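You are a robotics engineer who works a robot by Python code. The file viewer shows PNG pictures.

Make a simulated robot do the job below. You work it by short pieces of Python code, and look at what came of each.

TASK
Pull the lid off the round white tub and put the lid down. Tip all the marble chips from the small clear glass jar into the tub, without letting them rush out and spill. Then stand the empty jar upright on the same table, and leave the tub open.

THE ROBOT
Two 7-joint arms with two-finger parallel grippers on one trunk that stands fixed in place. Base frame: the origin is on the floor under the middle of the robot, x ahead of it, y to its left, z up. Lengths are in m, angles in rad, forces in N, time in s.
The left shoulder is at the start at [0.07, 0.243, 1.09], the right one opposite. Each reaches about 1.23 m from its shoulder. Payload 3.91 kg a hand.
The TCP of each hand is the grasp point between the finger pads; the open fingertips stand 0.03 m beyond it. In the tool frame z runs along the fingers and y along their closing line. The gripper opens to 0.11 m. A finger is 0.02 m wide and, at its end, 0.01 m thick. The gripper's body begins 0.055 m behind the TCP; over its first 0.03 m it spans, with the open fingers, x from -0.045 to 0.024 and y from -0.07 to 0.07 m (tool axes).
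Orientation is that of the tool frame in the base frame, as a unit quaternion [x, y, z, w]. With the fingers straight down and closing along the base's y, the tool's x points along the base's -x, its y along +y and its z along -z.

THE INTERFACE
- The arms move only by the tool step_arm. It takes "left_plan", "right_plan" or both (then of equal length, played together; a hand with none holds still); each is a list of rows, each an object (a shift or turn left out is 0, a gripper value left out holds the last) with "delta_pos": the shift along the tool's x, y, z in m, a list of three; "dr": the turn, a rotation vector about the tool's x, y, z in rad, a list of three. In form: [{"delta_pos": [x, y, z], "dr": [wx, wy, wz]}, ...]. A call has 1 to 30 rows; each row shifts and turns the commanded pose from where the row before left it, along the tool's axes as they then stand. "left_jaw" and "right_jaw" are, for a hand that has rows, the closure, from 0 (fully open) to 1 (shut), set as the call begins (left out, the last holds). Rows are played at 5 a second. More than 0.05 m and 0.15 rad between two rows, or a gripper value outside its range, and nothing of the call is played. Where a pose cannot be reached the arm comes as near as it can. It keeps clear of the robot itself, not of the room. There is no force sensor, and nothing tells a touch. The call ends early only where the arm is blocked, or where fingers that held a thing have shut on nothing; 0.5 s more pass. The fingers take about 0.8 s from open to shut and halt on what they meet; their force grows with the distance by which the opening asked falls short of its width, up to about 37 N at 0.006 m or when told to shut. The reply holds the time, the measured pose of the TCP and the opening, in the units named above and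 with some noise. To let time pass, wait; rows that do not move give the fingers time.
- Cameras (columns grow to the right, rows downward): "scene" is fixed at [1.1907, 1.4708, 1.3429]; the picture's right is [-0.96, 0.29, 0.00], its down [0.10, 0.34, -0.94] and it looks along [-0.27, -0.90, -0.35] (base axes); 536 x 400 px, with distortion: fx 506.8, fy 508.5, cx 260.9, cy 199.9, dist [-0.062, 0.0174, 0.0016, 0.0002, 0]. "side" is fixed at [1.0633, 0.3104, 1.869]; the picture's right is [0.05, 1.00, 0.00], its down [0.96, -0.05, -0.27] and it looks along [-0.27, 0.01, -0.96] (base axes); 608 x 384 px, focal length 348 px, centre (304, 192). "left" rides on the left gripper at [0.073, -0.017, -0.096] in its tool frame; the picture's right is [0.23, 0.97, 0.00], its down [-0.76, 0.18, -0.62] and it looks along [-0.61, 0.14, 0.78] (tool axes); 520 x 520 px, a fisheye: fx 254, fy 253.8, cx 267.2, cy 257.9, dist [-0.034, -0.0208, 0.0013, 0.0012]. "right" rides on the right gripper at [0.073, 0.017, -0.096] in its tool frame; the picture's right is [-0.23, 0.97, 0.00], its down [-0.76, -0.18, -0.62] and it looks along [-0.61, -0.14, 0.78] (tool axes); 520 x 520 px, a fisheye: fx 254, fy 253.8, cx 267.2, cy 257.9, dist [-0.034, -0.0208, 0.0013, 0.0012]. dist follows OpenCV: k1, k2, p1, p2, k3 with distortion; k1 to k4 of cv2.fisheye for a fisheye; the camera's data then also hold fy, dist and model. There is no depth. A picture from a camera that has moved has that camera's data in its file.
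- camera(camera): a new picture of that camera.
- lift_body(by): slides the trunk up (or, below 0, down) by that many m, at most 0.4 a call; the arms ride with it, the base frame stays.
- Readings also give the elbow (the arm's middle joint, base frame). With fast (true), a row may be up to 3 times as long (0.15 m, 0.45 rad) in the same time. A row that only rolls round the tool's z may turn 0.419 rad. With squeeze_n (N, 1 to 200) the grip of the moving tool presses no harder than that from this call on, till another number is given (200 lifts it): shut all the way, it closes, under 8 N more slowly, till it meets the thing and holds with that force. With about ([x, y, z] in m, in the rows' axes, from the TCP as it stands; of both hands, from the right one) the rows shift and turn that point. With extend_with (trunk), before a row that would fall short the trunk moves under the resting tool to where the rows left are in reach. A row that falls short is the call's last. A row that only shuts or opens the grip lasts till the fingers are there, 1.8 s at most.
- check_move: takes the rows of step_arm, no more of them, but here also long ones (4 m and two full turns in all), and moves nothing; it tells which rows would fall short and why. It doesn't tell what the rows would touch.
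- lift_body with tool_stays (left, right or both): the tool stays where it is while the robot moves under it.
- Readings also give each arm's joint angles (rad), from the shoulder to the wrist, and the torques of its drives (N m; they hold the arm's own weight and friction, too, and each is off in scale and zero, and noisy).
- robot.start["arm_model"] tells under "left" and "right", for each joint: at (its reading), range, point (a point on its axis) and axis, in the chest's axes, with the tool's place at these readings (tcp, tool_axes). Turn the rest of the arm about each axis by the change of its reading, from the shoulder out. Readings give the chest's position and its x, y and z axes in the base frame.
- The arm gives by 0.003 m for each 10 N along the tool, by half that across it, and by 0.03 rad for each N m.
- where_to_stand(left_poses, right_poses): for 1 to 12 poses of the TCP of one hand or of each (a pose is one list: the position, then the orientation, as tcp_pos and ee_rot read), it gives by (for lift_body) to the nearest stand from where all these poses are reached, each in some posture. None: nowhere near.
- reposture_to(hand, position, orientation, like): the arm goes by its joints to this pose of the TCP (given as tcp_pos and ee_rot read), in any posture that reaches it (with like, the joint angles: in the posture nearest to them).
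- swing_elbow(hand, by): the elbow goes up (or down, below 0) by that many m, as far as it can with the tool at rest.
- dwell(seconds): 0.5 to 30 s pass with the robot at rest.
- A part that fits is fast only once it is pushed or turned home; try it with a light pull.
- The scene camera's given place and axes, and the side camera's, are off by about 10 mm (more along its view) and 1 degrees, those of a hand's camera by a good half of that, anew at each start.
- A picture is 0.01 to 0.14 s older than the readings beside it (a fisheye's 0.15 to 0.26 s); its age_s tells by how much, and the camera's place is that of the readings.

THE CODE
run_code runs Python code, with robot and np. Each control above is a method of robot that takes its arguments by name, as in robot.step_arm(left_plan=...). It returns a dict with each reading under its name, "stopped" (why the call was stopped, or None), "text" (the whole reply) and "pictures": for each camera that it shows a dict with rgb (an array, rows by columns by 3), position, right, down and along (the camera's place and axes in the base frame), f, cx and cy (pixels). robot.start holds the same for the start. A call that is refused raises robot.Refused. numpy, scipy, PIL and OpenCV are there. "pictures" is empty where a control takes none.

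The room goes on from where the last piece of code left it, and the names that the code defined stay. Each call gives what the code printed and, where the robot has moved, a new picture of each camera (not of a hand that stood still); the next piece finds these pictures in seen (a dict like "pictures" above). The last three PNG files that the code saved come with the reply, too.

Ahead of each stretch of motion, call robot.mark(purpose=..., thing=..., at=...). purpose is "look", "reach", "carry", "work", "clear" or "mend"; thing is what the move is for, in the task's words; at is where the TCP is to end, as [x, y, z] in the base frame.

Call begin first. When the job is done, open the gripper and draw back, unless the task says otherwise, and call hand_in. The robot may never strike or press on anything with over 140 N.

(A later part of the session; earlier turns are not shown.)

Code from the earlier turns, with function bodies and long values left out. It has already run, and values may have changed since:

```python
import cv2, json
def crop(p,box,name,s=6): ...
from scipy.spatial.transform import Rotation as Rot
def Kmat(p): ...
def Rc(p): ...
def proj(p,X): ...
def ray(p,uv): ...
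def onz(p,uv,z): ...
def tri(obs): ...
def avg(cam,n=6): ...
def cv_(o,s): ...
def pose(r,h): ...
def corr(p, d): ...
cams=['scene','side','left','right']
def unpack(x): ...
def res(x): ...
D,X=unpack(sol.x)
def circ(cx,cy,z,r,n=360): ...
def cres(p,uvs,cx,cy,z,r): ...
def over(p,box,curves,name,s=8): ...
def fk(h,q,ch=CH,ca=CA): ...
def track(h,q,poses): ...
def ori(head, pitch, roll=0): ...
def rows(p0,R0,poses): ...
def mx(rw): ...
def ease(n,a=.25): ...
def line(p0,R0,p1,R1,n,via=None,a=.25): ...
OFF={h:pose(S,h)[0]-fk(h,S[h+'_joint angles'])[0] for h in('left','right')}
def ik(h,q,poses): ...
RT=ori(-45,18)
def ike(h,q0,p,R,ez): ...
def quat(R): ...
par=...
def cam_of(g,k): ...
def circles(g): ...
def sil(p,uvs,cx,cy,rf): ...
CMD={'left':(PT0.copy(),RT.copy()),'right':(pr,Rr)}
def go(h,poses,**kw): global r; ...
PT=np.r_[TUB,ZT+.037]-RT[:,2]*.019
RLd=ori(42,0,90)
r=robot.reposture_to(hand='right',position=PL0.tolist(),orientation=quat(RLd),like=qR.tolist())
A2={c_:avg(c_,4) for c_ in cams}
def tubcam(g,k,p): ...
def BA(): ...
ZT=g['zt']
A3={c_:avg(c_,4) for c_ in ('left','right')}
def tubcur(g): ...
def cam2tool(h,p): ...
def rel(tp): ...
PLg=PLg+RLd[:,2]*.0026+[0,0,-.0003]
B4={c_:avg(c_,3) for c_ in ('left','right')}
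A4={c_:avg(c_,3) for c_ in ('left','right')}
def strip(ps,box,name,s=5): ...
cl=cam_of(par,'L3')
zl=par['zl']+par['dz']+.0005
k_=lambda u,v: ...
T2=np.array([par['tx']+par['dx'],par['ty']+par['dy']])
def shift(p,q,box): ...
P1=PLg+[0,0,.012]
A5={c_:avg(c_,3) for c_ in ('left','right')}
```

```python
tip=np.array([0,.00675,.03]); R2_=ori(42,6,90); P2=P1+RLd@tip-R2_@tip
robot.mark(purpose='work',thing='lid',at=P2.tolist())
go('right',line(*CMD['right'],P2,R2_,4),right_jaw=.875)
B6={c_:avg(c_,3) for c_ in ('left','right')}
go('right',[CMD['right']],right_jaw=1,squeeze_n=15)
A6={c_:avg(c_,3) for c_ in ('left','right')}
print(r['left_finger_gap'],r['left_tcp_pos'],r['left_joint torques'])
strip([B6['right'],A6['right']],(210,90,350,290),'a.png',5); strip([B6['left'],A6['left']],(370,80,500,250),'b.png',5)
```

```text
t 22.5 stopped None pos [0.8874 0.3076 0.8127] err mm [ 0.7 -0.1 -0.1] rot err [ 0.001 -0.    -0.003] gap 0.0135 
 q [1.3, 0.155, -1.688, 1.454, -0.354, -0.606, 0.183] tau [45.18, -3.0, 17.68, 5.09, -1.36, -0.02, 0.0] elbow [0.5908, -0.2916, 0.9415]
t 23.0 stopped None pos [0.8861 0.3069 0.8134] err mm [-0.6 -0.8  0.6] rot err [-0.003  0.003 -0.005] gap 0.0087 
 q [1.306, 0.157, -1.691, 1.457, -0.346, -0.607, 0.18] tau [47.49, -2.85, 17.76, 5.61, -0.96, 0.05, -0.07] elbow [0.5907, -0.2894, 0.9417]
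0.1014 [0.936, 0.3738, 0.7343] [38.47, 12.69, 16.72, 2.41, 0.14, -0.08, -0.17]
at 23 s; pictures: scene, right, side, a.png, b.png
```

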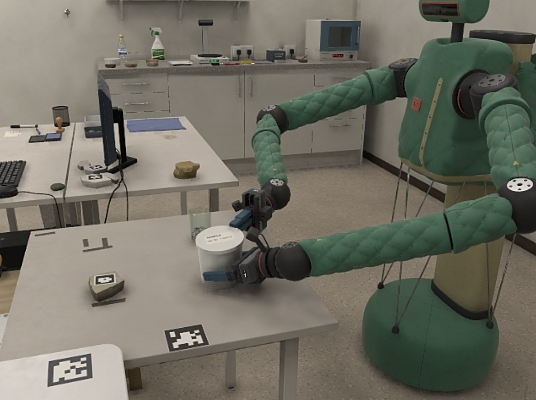

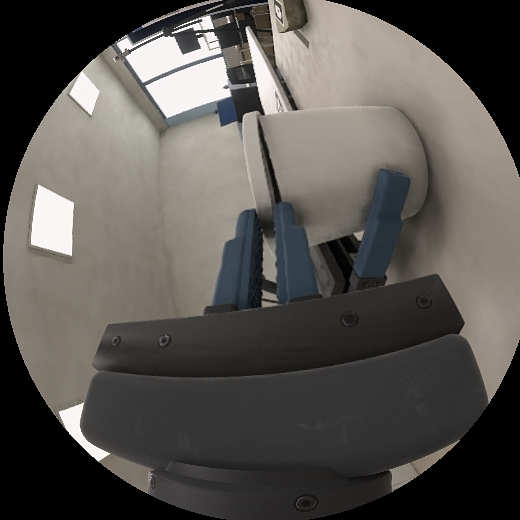

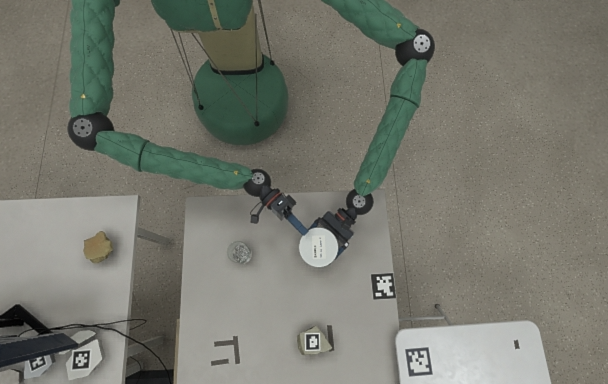

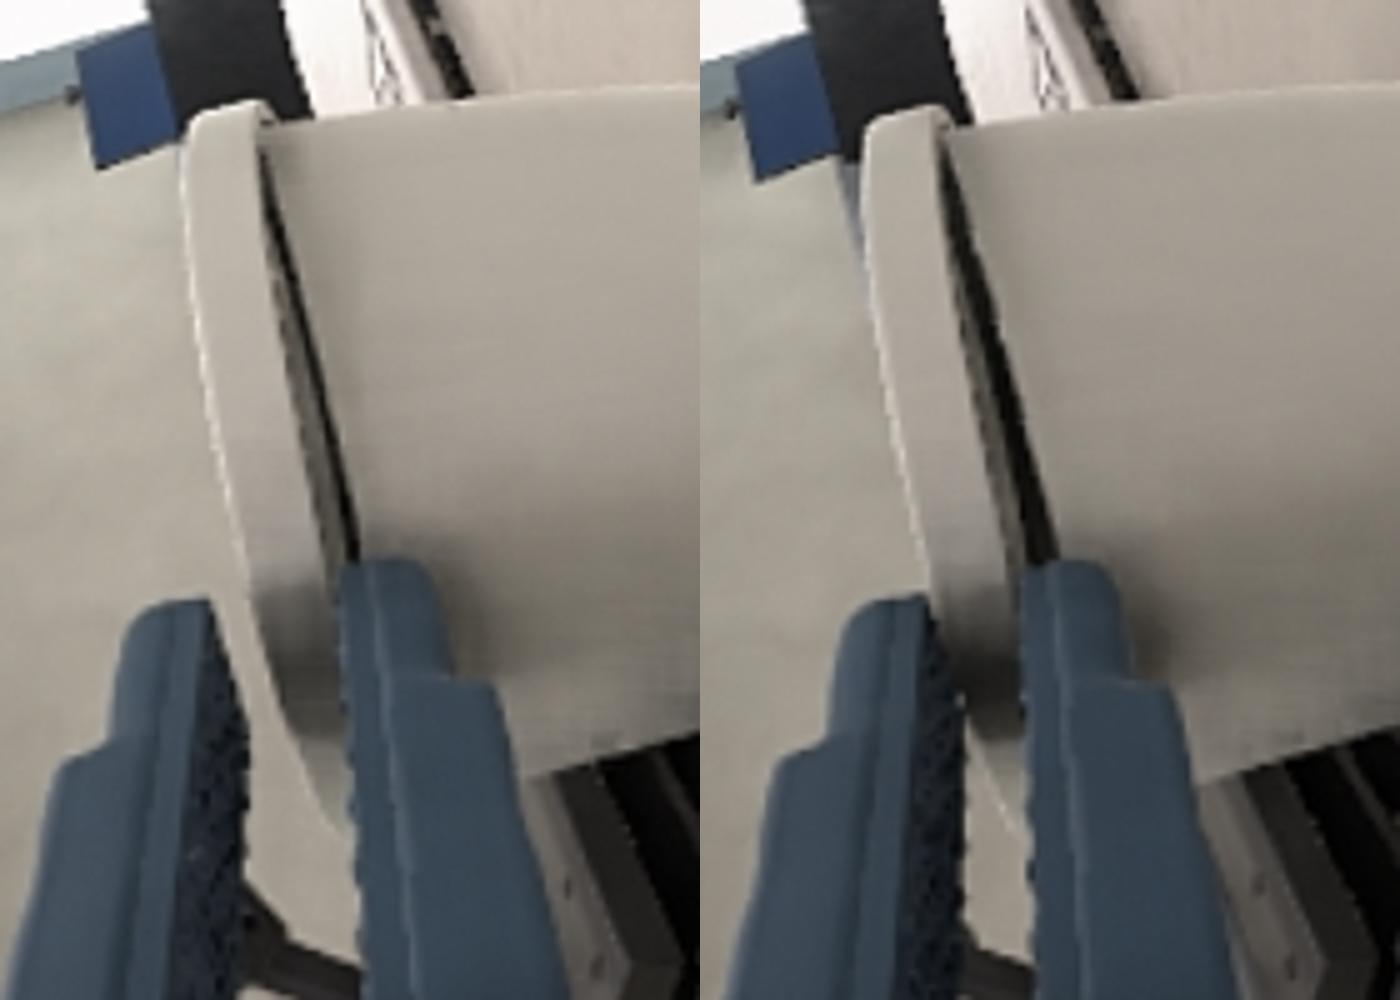

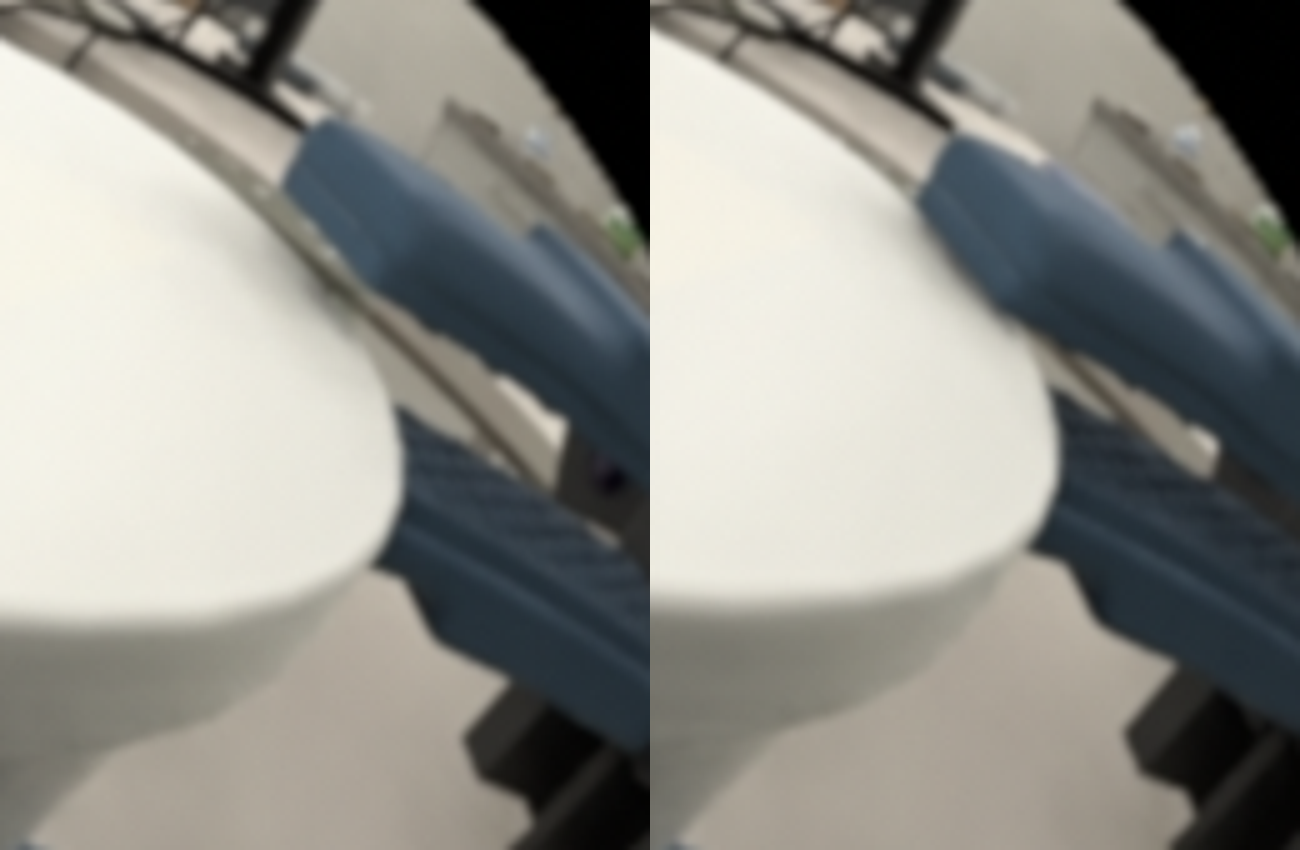

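```python
P3=P1+[0,0,.016]
robot.mark(purpose='work',thing='lid',at=P3.tolist())
go('right',line(*CMD['right'],P3,RLd,6))
A7={c_:avg(c_,3) for c_ in ('left','right','scene')}
strip([A4['right'],A6['right'],A7['right']],(210,90,330,290),'a.png',4); strip([A7['left']],(60,10,500,330),'b.png',3)
```

```text
t 24.6 stopped None pos [0.8875 0.3073 0.8257] err mm [ 1.4  0.2 -0. ] rot err [-0.004 -0.001 -0.   ] gap 0.0087 
 q [1.246, 0.159, -1.627, 1.45, -0.527, -0.604, 0.255] tau [45.42, -2.47, 16.63, 6.14, -1.09, 0.08, -0.1] elbow [0.5824, -0.2892, 0.9168]
at 25 s; pictures: scene, right, side, a.png, b.png
```

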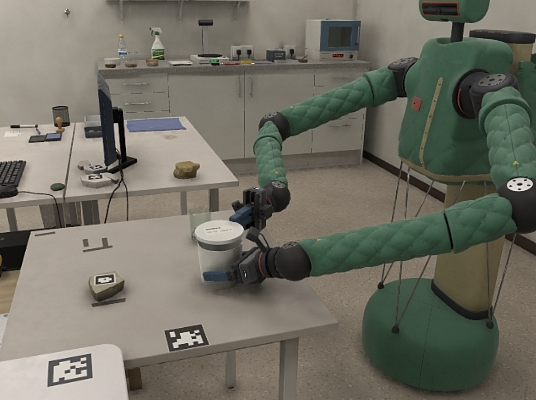

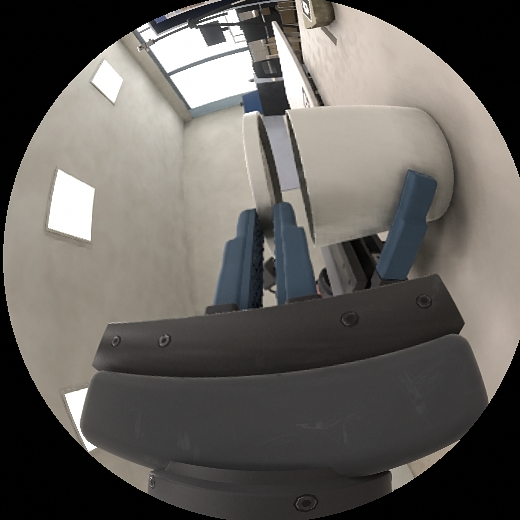

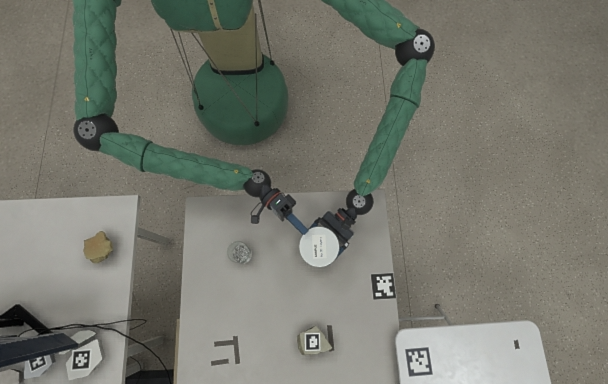

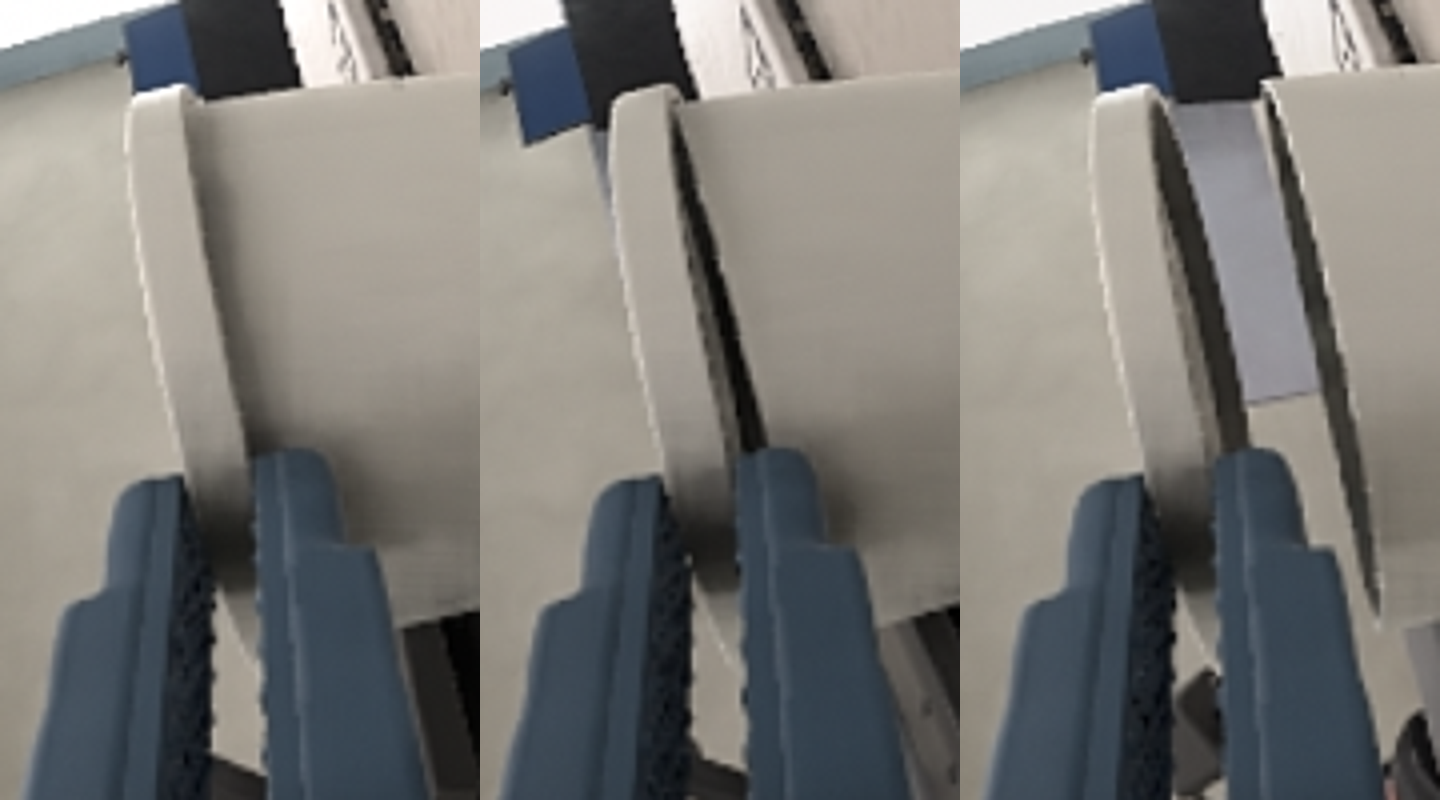

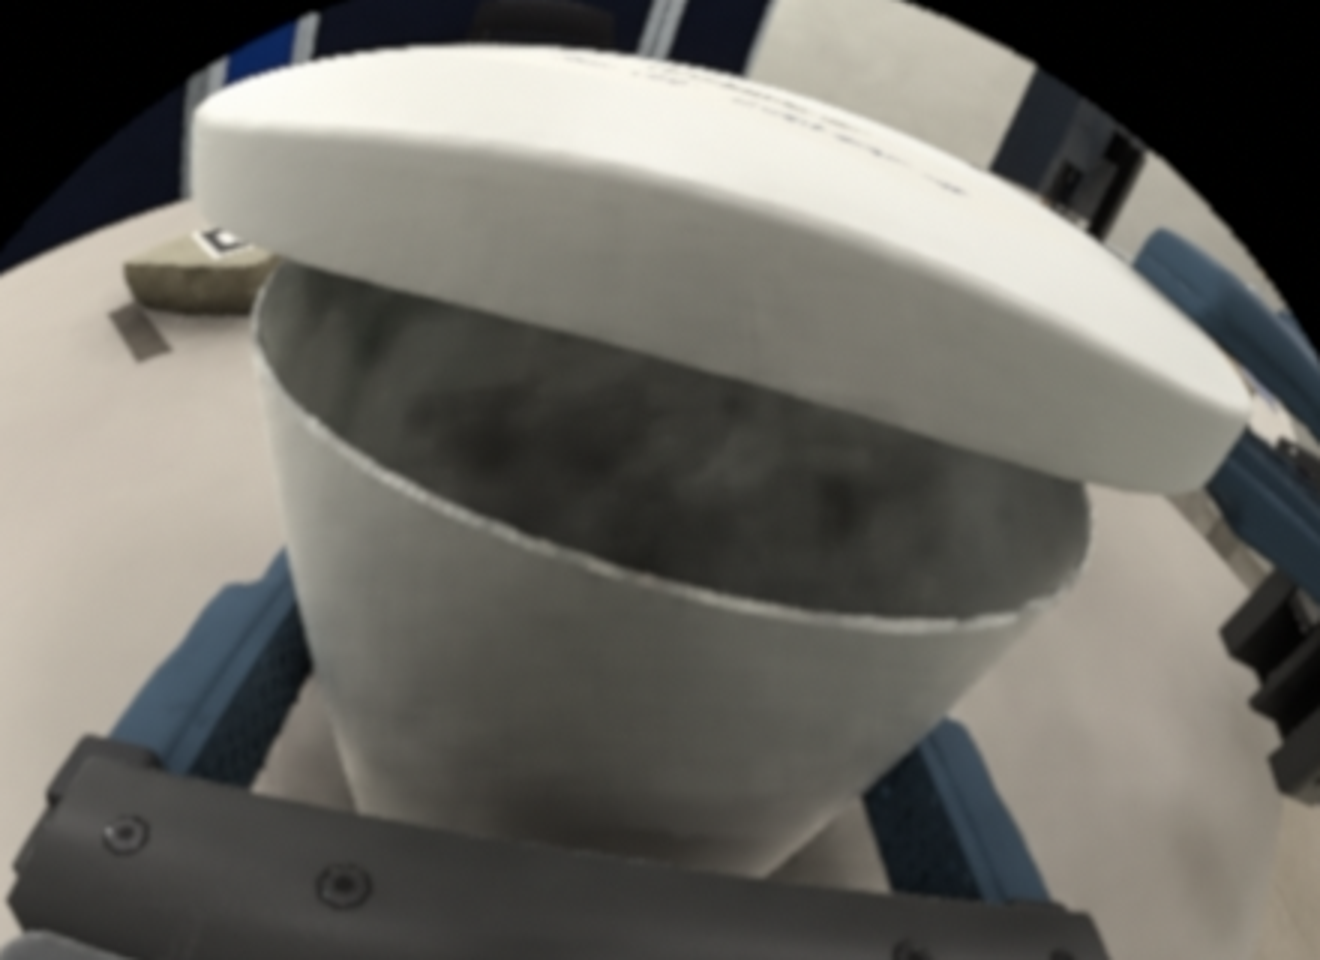

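```python
def bez(P,R0,R1,n,a=.35):
    P=np.array(P,float); t=np.linspace(0,1,400)
    def ev(s):
        Q=P.copy()
        while len(Q)>1: Q=Q[:-1]*(1-s)+Q[1:]*s
        return Q[0]
    C=np.array([ev(s) for s in t]); L=np.r_[0,np.cumsum(np.linalg.norm(np.diff(C,axis=0),axis=1))]; w=Rot.from_matrix(R0.T@R1).as_rotvec()
    return [(ev(np.interp(s*L[-1],L,t)),R0@Rot.from_rotvec(w*s).as_matrix()) for s in ease(n,a)]
RP=ori(0,0,90); PP=np.array([.743-.03-.004,.015,ZT+.0044]); PPa=PP+[0,0,.018]
ps=bez([P3,[.79,.222,.836],[.709,.03,.81],PPa],RLd,RP,19)
for p,R in ps[::2]: print(p,p+R[:,2]*.0855)
print(robot.check_move(right_plan=rows(*CMD['right'],ps))['text'])
robot.mark(purpose='carry',thing='lid',at=PP.tolist())
go('right',ps)
A8={c_:avg(c_,3) for c_ in cams}
strip([A7['right'],A8['right']],(210,20,380,320),'a.png',4)
```

```text
[0.8843 0.3056 0.8259] [0.9481 0.3625 0.8259]
[0.8708 0.2926 0.827 ] [0.9366 0.3473 0.827 ]
[0.8458 0.2647 0.8278] [0.9153 0.3145 0.8278]
[0.8123 0.2196 0.8254] [0.8867 0.2617 0.8254]
[0.7795 0.1672 0.8177] [0.8584 0.2002 0.8177]
[0.7506 0.1138 0.8033] [0.8329 0.1373 0.8033]
[0.7265 0.0627 0.7792] [0.8109 0.0763 0.7792]
[0.7131 0.0295 0.7493] [0.7984 0.0356 0.7493]
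[0.7093 0.0171 0.7246] [0.7947 0.0186 0.7246]
[0.709  0.015  0.7155] [0.7945 0.015  0.7155]
every row is in reach
t 28.6 stopped None pos [0.7092 0.0154 0.7148] err mm [ 0.2  0.4 -0.7] rot err [-0.004  0.    -0.004] gap 0.0087 
 q [0.981, 0.517, -1.689, 1.99, -0.648, -1.553, 0.141] tau [34.58, 3.56, 13.84, 9.8, -1.3, 0.0, -0.14] elbow [0.4733, -0.476, 0.8132]
at 29 s; pictures: scene, right, side, a.png
```

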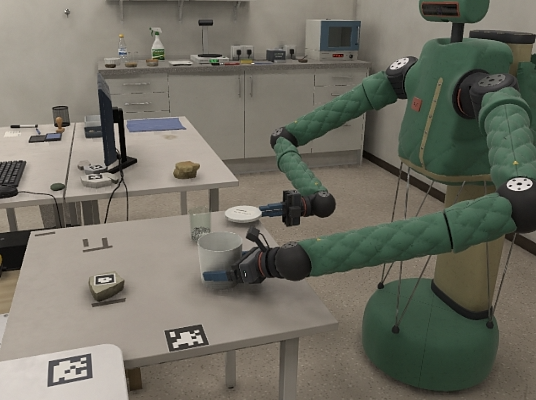

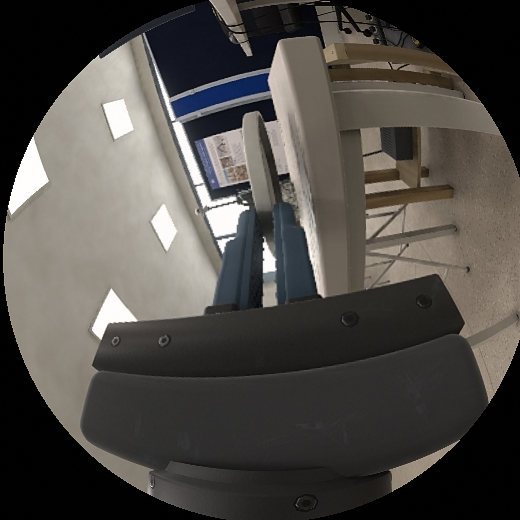

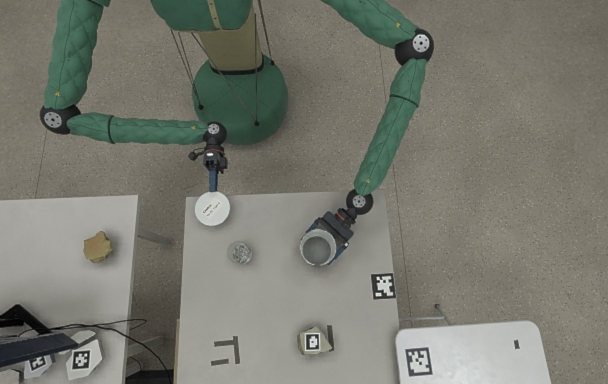

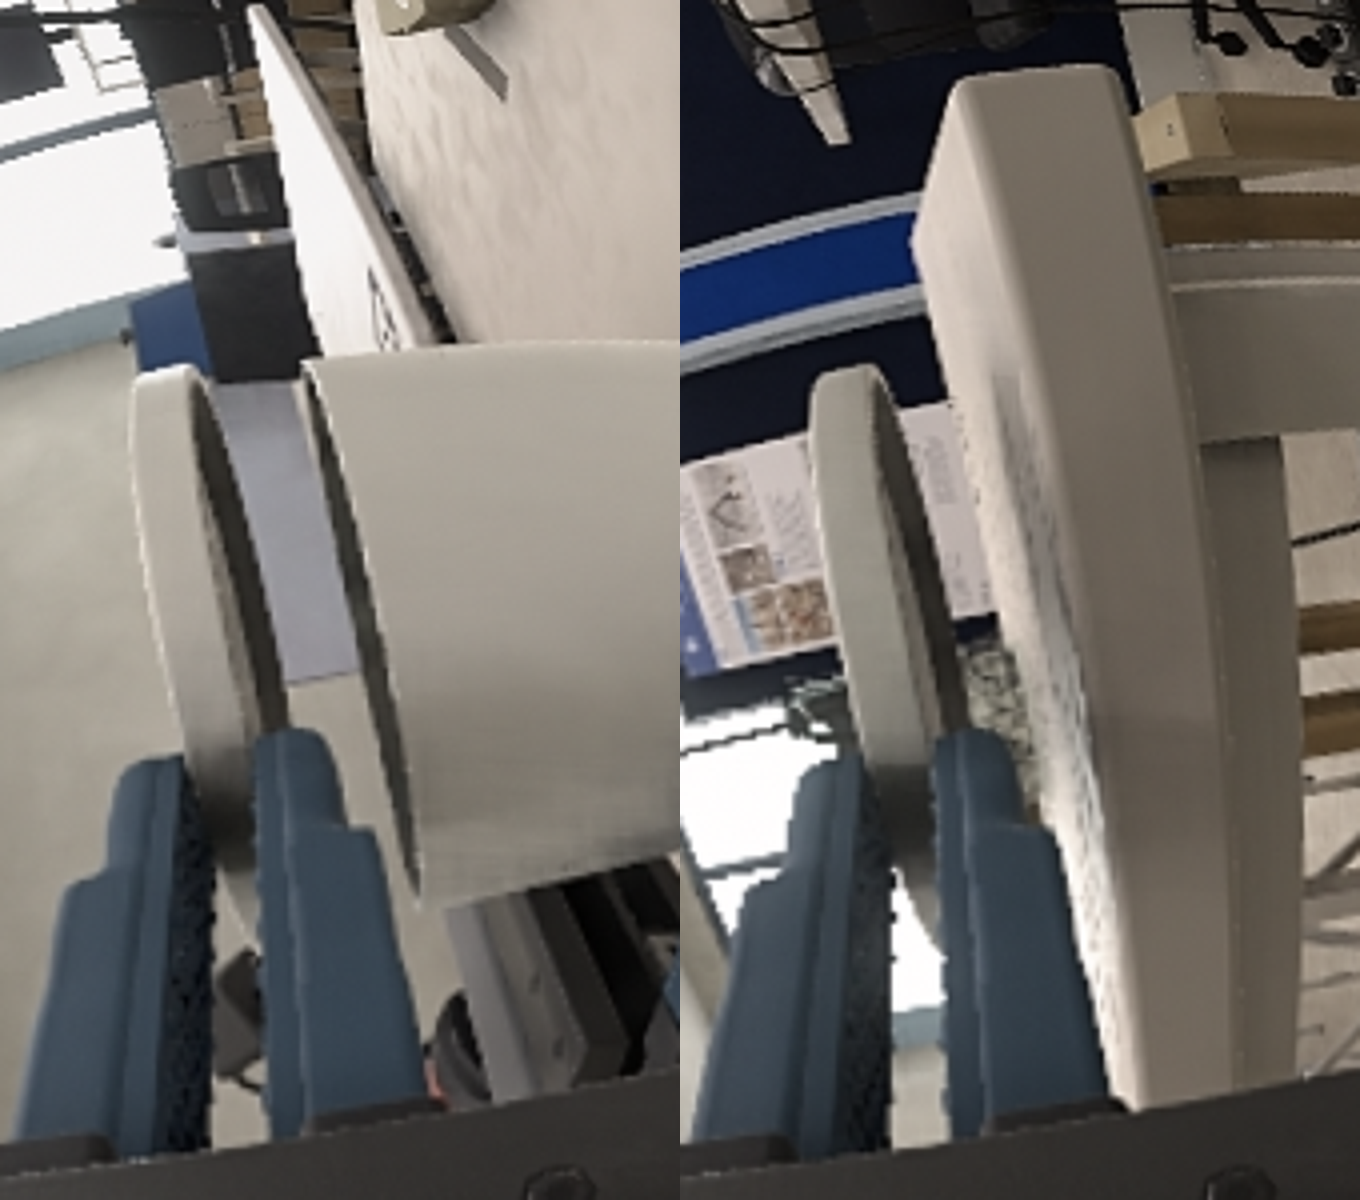

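```python
cr=corr(A8['right'],D['right']); m_=lambda u,v:cv_((210,20),4)(u-680,v)
for uv in [m_(960,82),m_(995,230),m_(1030,400),m_(1075,620),m_(1110,850),m_(1138,1090),m_(1118,70),m_(1198,440),m_(1232,1000)]:
    d=ray(cr,uv)[0]; print(cr['position']+d*(.743-cr['position'][0])/d[0])
print(cam2tool('right',A8['right'])[0],CMD['right'][0])
cs=corr(A8['side'],D['side'])
over(cs,(175,170,255,235),[circ(.7945,.015,.72,.0587),np.c_[np.full(200,.743),np.linspace(-.09,.2,200),np.full(200,ZT)]],'a.png',12)
crop(A8['side'],(290,220,360,280),'b.png',12)
```

```text
[ 0.743  -0.0855  0.6854]
[ 0.743  -0.063   0.6861]
[ 0.743  -0.0389  0.6866]
[ 0.743  -0.0069  0.6863]
[0.743  0.0322 0.6863]
[0.743  0.088  0.6863]
[ 0.743  -0.085   0.6654]
[ 0.743  -0.0302  0.6654]
[0.743  0.0691 0.6673]
[0.7103 0.0148 0.7143] [0.709  0.015  0.7155]
at 29 s; pictures: a.png, b.png
```

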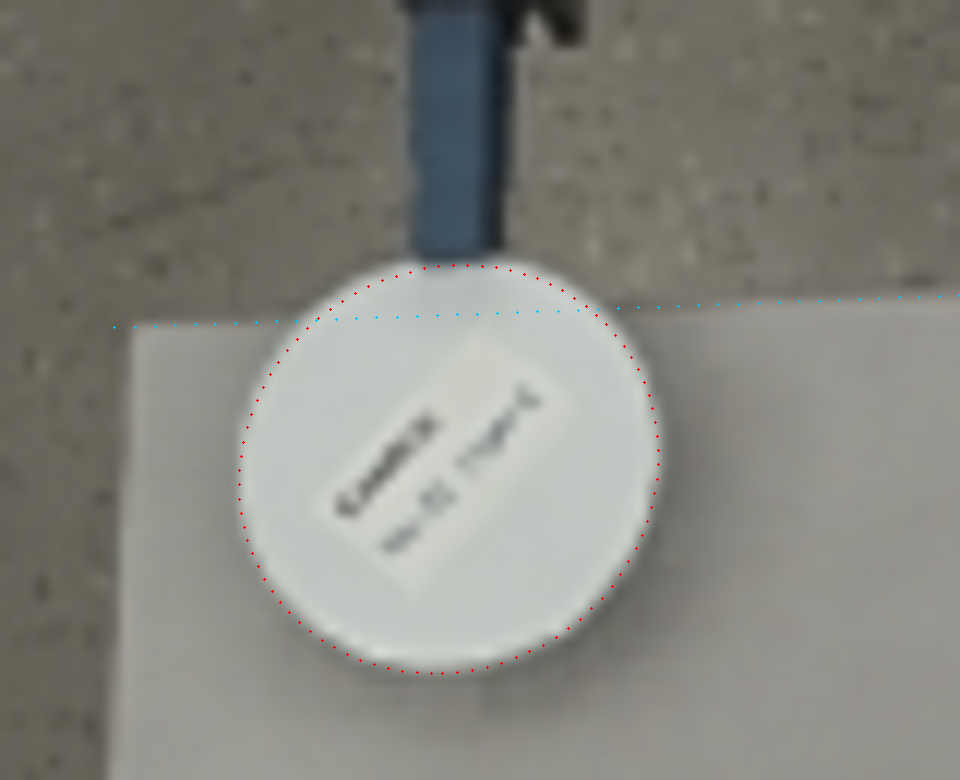

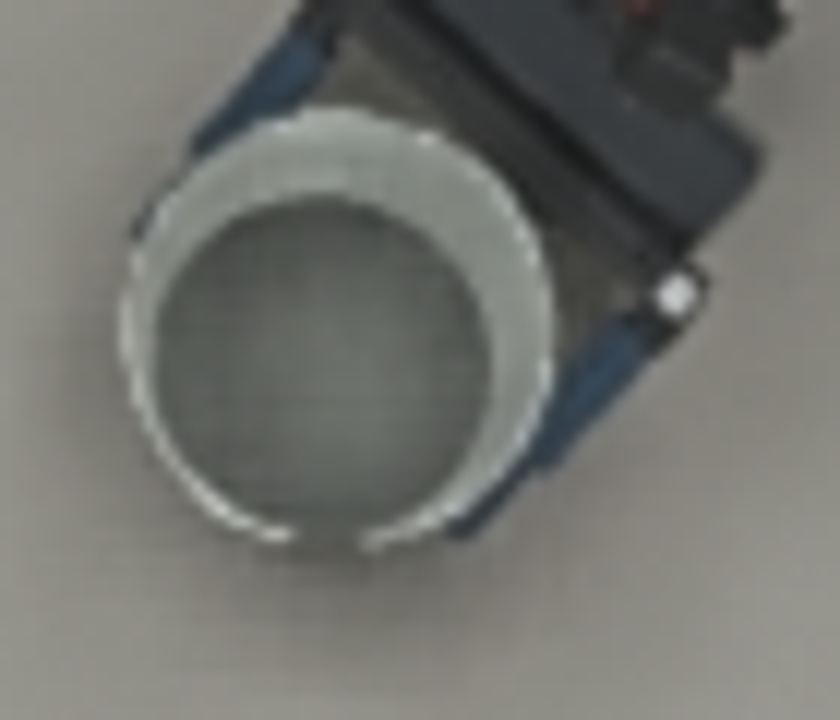

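```python
PP=np.array([.7098,.015,.695])
robot.mark(purpose='carry',thing='lid',at=PP.tolist())
go('right',line(*CMD['right'],PP,RP,6,a=.4))
A9={c_:avg(c_,3) for c_ in ['right']}
strip([A8['right'],A9['right']],(210,20,380,320),'a.png',4)
```

```text
t 30.2 stopped None pos [0.7089 0.0145 0.6952] err mm [-0.9 -0.5  0.2] rot err [ 0.     0.002 -0.002] gap 0.0087 
 q [0.958, 0.511, -1.696, 1.96, -0.675, -1.543, 0.162] tau [33.25, 2.9, 11.75, 10.53, -1.23, 0.08, -0.17] elbow [0.4674, -0.475, 0.8048]
at 30 s; pictures: scene, right, side, a.png
```

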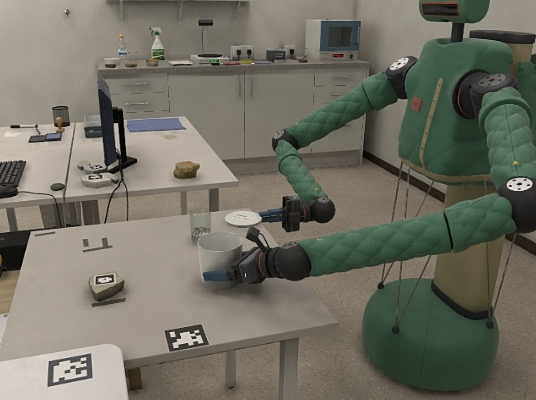

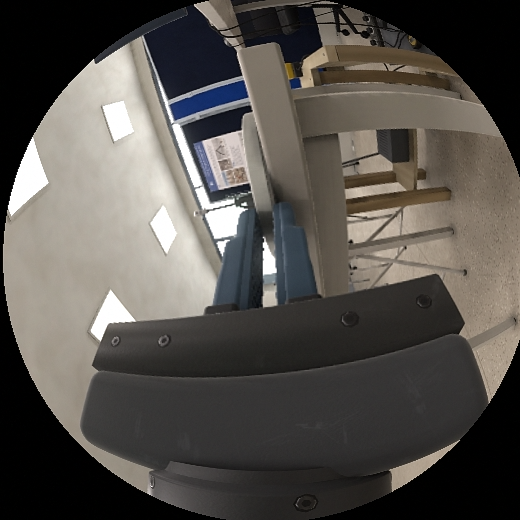

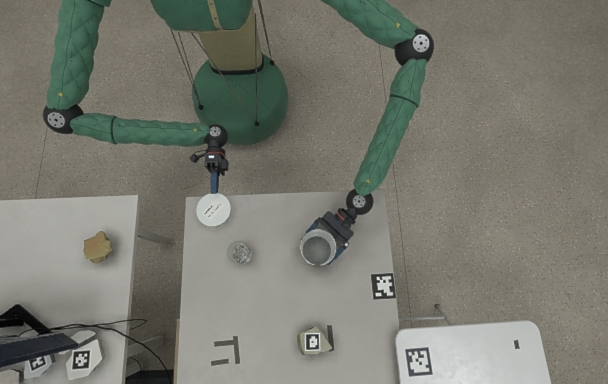

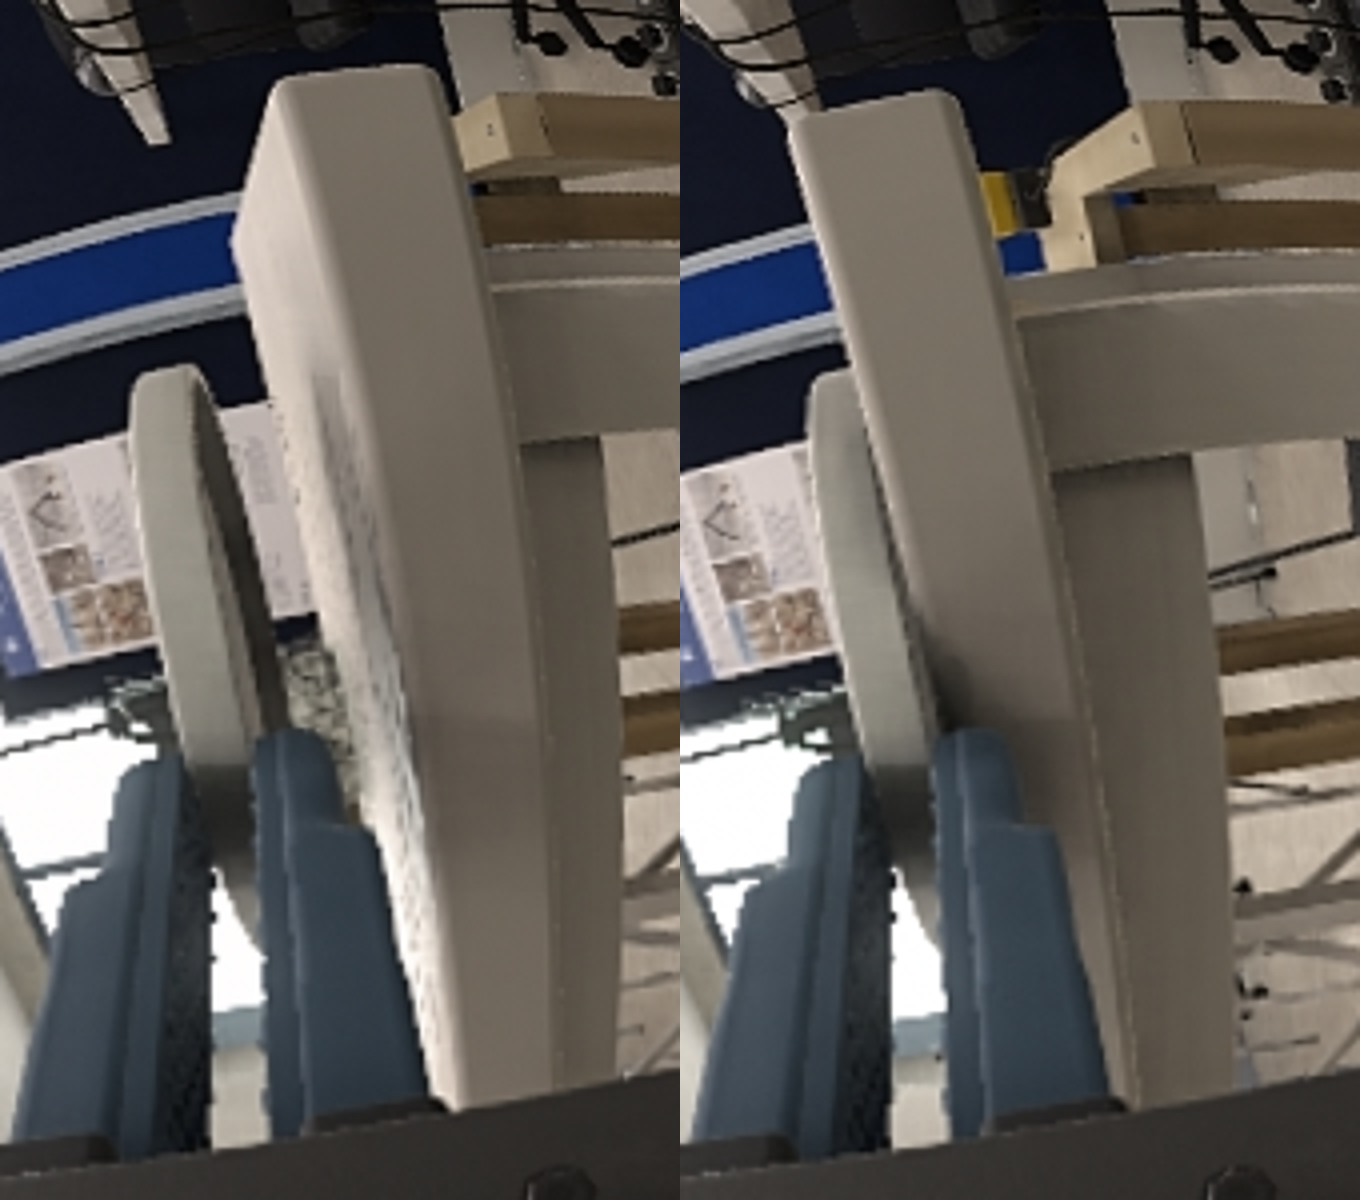

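```python
cr=corr(A9['right'],D['right'])
for uv in [m_(788,132),m_(820,255),m_(850,370)]:
    d=ray(cr,uv)[0]; print(cr['position']+d*(.745-cr['position'][0])/d[0])
print(cam2tool('right',A9['right'])[0])
ZT=.6905; JAR=np.array([par['jx'],par['jy']]); T2=np.array([.9484,.3627])
def boxpts(x,y,z,st=.005):
    G=np.array(np.meshgrid(*[np.linspace(a_,b_,max(2,int((b_-a_)/st)+1)) for a_,b_ in(x,y,z)])).reshape(3,-1).T; return G
def handpts(gap):
    h=gap/2; P={}
    P['fing']=np.vstack([boxpts((-.01,.01),(h,h+.01),(0,.03),.003),boxpts((-.011,.011),(h,h+.016),(-.06,0),.003)]); P['fing']=np.vstack([P['fing'],P['fing']*[1,-1,1]])
    P['body']=np.vstack([boxpts((-.024,.024),(-max(.058,h+.016),max(.058,h+.016)),(-.1,-.055)),boxpts((-.045,-.024),(-.025,.025),(-.1,-.055)),boxpts((-.04,.04),(-.04,.04),(-.24,-.1),.01)])
    P['cam']=boxpts((.058,.098),(-.037,.003),(-.128,-.085)); return P
def cyl(Pw,c,rad,z0,z1):
    dr=np.hypot(*(Pw[:,:2]-c).T)-rad; dz=np.maximum(z0-Pw[:,2],Pw[:,2]-z1)
    return (np.hypot(np.maximum(dr,0),np.maximum(dz,0))+np.minimum(np.maximum(dr,dz),0)).min()
HO=np.vstack(list(handpts(.11).values()))
RJ=ori(-15,12); PJ=np.r_[JAR,ZT+.04]-RJ[:,2]*.014
RB=ori(-45,18); PB=PT-RT[:,2]*.15+[0,0,.0]
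PJ0=PJ-RJ[:,2]*.11+[0,0,.012]
qB=ik('left',r['left_joint angles'],[(PB,RB)])[0]
qJ=ike('left',[1.,.8,-1.4,1.94,-.28,-.84,-1.6],PJ0,RJ,.88); print(qB,qJ)
for s in np.linspace(0,1,11):
    x,R,P,_=fk('left',qB+(qJ-qB)*s); x=x+OFF['left']; W=x+HO@R.T
    print(round(s,1),x.round(3),R[:,2].round(2),'tub',round(cyl(W,T2,.055,ZT,.8),3),'jar',round(cyl(W,JAR,.032,ZT,.782),3),'table',round(W[:,2].min()-ZT,3))
print((PJ+HO@RJ.T)[:,2].min()-ZT)
```

```text
[ 0.745  -0.0844  0.6883]
[ 0.745  -0.0652  0.6886]
[ 0.745  -0.0482  0.6888]
[0.7088 0.0141 0.6948]
[ 1.0832  1.268  -1.4227  1.6468 -0.2562  0.372  -1.6066] [ 0.9832  0.8403 -1.3959  1.971  -0.2675 -0.8534 -1.6247]
0.0 [0.835 0.475 0.781] [ 0.67 -0.67 -0.31] tub 0.084 jar 0.291 table 0.064
0.1 [0.848 0.437 0.774] [ 0.71 -0.64 -0.3 ] tub 0.047 jar 0.249 table 0.056
0.2 [0.858 0.4   0.768] [ 0.75 -0.6  -0.28] tub 0.012 jar 0.209 table 0.05
0.3 [0.864 0.363 0.764] [ 0.78 -0.57 -0.27] tub -0.018 jar 0.172 table 0.045
0.4 [0.868 0.328 0.762] [ 0.81 -0.53 -0.26] tub -0.036 jar 0.137 table 0.041
0.5 [0.869 0.294 0.76 ] [ 0.84 -0.49 -0.24] tub -0.02 jar 0.106 table 0.039
0.6 [0.867 0.261 0.76 ] [ 0.87 -0.44 -0.23] tub 0.007 jar 0.081 table 0.037
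0.7 [0.862 0.229 0.76 ] [ 0.89 -0.4  -0.22] tub 0.034 jar 0.064 table 0.038
0.8 [0.854 0.199 0.762] [ 0.91 -0.35 -0.21] tub 0.064 jar 0.056 table 0.039
0.9 [0.844 0.171 0.765] [ 0.93 -0.3  -0.21] tub 0.093 jar 0.06 table 0.042
1.0 [0.831 0.145 0.768] [ 0.94 -0.25 -0.21] tub 0.122 jar 0.073 table 0.045
0.010329264633404112
at 30 s; pictures: none, as the robot has not moved
```

```python
RJ=ori(-15,13); PJ=np.r_[JAR,ZT+.042]-RJ[:,2]*.014
PJ0=PJ-RJ[:,2]*.075
def bez2(P,Rf,n,a=.25):
    ps=bez(P,np.eye(3),np.eye(3),n,a); return [(p,Rf(s)) for (p,_),s in zip(ps,ease(n,a))]
def sm(s,a_,b_): t=np.clip((s-a_)/(b_-a_),0,1); return t*t*(3-2*t)
psl=bez2([PT,PT-RT[:,2]*.08,PT-RT[:,2]*.17,[.76,.40,.78],[.77,.22,.775],PJ0-RJ[:,2]*.07,PJ0],lambda s:ori(-45+30*sm(s,.18,.95),18-5*sm(s,.18,.95)),26)
for p,R in psl:
    W=p+HO@R.T; print(p.round(3),'tub',round(cyl(W[W[:,2]<.75] if (W[:,2]<.75).any() else W,T2,.052,ZT,.8),4),round(cyl(W,T2,.055,.76,.8),4),'jar',round(cyl(W,JAR,.032,ZT,.782),3),'lid',round(cyl(W,np.array([.795,.015]),.059,ZT,.7),3),'table',round(W[:,2].min()-ZT,3))
print(ik('left',r['left_joint angles'],psl)[::3].round(2))
rw=rows(*CMD['left'],psl+[(PJ,RJ),(np.array([.93,.29,.85]),RJ),(np.array([.93,.29,.85]),ori(-15,0,-140))]); print(mx(rw[:26]))
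print(robot.check_move(left_plan=rw))
```

```text
[0.935 0.375 0.735] tub 0.002 0.0083 jar 0.165 lid 0.257 table 0.018
[0.931 0.379 0.736] tub 0.002 0.0121 jar 0.169 lid 0.26 table 0.02
[0.925 0.385 0.739] tub 0.0019 0.012 jar 0.176 lid 0.263 table 0.023
[0.916 0.393 0.743] tub 0.0029 0.0127 jar 0.186 lid 0.269 table 0.027
[0.905 0.403 0.748] tub 0.0072 0.0122 jar 0.199 lid 0.276 table 0.032
[0.89  0.413 0.754] tub 0.0167 0.0135 jar 0.214 lid 0.284 table 0.038
[0.87  0.422 0.761] tub 0.0297 0.0232 jar 0.229 lid 0.29 table 0.045
[0.848 0.423 0.768] tub 0.0412 0.0324 jar 0.239 lid 0.29 table 0.051
[0.828 0.413 0.772] tub 0.1378 0.0365 jar 0.239 lid 0.28 table 0.056
[0.813 0.396 0.775] tub 0.1414 0.0367 jar 0.231 lid 0.262 table 0.058
[0.803 0.375 0.776] tub 0.1429 0.0356 jar 0.218 lid 0.241 table 0.058
[0.796 0.353 0.776] tub 0.1443 0.0362 jar 0.204 lid 0.219 table 0.058
[0.792 0.33  0.776] tub 0.1466 0.0393 jar 0.189 lid 0.197 table 0.057
[0.789 0.307 0.775] tub 0.1501 0.0449 jar 0.173 lid 0.174 table 0.056
[0.789 0.284 0.774] tub 0.1549 0.0525 jar 0.157 lid 0.152 table 0.055
[0.79  0.261 0.773] tub 0.1598 0.0618 jar 0.142 lid 0.13 table 0.053
[0.793 0.238 0.771] tub 0.1667 0.0722 jar 0.127 lid 0.108 table 0.051
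[0.798 0.215 0.77 ] tub 0.1729 0.0833 jar 0.113 lid 0.089 table 0.049
[0.805 0.194 0.767] tub 0.1797 0.0944 jar 0.099 lid 0.072 table 0.046
[0.816 0.173 0.764] tub 0.1092 0.1049 jar 0.086 lid 0.059 table 0.043
[0.828 0.158 0.761] tub 0.1161 0.1124 jar 0.075 lid 0.051 table 0.04
[0.84  0.148 0.759] tub 0.1202 0.1165 jar 0.065 lid 0.048 table 0.037
[0.85  0.141 0.756] tub 0.1207 0.1168 jar 0.057 lid 0.046 table 0.034
[0.858 0.138 0.754] tub 0.1199 0.1163 jar 0.051 lid 0.045 table 0.032
[0.863 0.137 0.753] tub 0.1193 0.1158 jar 0.047 lid 0.043 table 0.031
[0.865 0.136 0.753] tub 0.1191 0.1156 jar 0.046 lid 0.042 table 0.031
[[ 1.13  1.01 -1.47  1.46 -0.3   0.3  -1.58]
 [ 1.12  1.06 -1.47  1.5  -0.29  0.31 -1.58]
 [ 1.11  1.17 -1.45  1.61 -0.28  0.31 -1.59]
 [ 1.08  1.25 -1.45  1.81 -0.27  0.13 -1.58]
 [ 1.05  1.22 -1.46  1.96 -0.26 -0.18 -1.57]
 [ 1.03  1.11 -1.46  2.04 -0.26 -0.51 -1.57]
 [ 1.02  0.96 -1.45  2.03 -0.26 -0.76 -1.58]
 [ 1.03  0.84 -1.45  1.95 -0.26 -0.84 -1.59]
 [ 1.04  0.8  -1.45  1.88 -0.26 -0.82 -1.59]]
(np.float64(0.02315401198549615), np.float64(0.05279711797700207))
{'stopped': None, 'text': 'every row is in reach', 'every row is in reach': '', 'pictures': {}}
at 30 s; pictures: scene, side
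```

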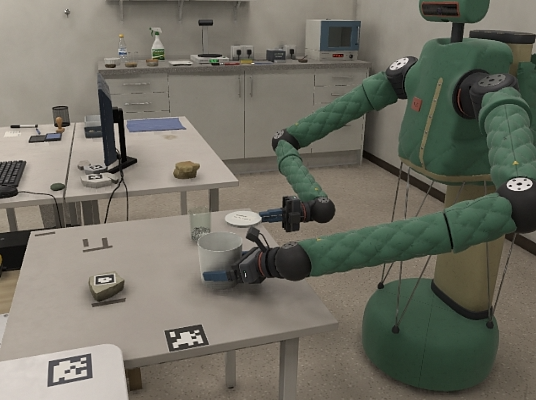

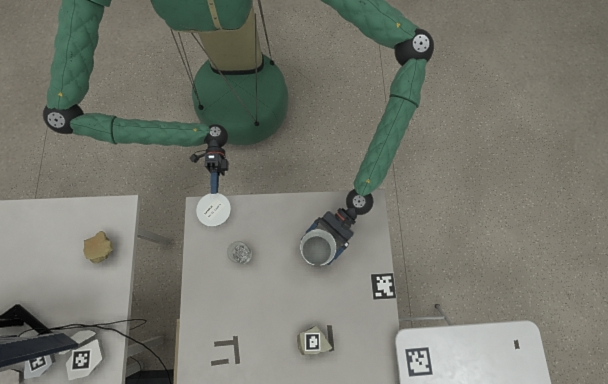

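```python
PK=np.array([.62,-.09,.77])
psr=[CMD['right']]*3+bez([PP,PP+[-.06,0,0],PK],RP,RP,9)
robot.mark(purpose='clear',thing='lid',at=PK.tolist())
go('right',psr,right_jaw=0,left_plan=[{'delta_pos':[0,0,0],'dr':[0,0,0]}]*len(psr),left_jaw=0)
print(r['left_finger_gap'])
if r['left_finger_gap']>.108 and not r['stopped']:
    robot.mark(purpose='reach',thing='small clear glass jar',at=PJ.tolist())
    go('left',psl)
A10={c_:avg(c_,4) for c_ in cams}; r10=r
```

```text
t 34.3 stopped None pos [ 0.6199 -0.0896  0.7698] err mm [-0.1  0.4 -0.2] rot err [-0.002  0.002  0.   ] gap 0.1092 
 q [0.979, 0.754, -1.719, 2.293, -0.696, -1.614, 0.11] tau [29.23, 8.15, 12.27, 11.19, -1.44, 0.14, -0.15] elbow [0.4157, -0.5879, 0.8496]
0.1098
t 39.8 stopped None pos [0.8645 0.1356 0.7535] err mm [-0.3 -0.5  1. ] rot err [-0.003  0.003 -0.002] gap 0.1098 
 q [1.014, 0.796, -1.422, 1.874, -0.265, -0.805, -1.602] tau [37.52, 9.62, 16.57, 6.86, -0.78, 0.11, -0.01] elbow [0.4169, 0.6037, 0.8818]
at 40 s; pictures: scene, right, left, side
```

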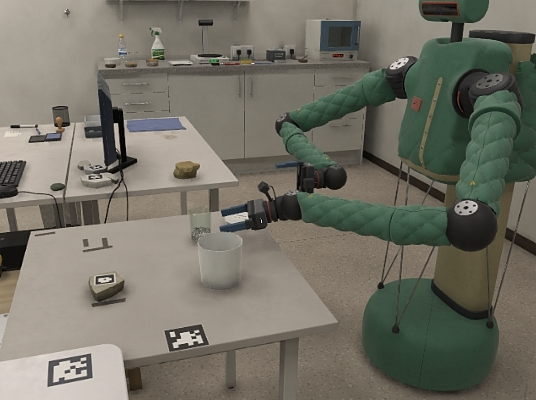

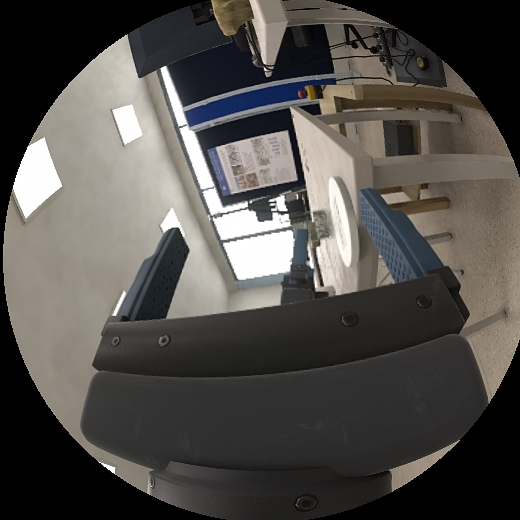

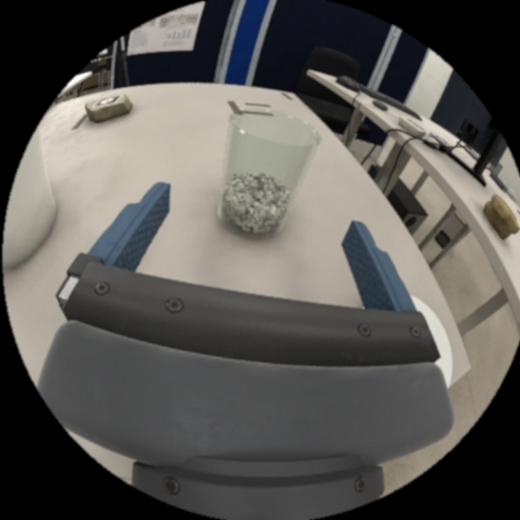

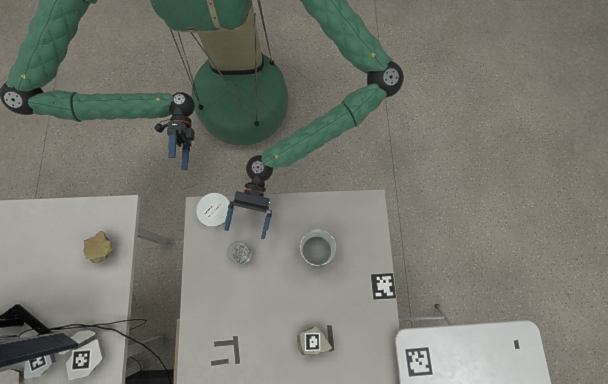

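```python
cl=corr(A10['left'],D['left']); print(cam2tool('left',A10['left'])[0]-CMD['left'][0])
cur=[circ(*JAR,.781,.032),circ(*JAR,ZT,.03),circ(*JAR,ZT+.022,.028),circ(*T2,.7995,.055),circ(*T2,ZT,.0495)]
over(cl,(200,95,340,250),cur,'a.png',7); crop(cl,(200,95,340,250),'b.png',7)
over(corr(A10['side'],D['side']),(185,180,350,280),cur,'c.png',8)
```

```text
[-0.0009  0.0004  0.0005]
at 40 s; pictures: a.png, b.png, c.png
```

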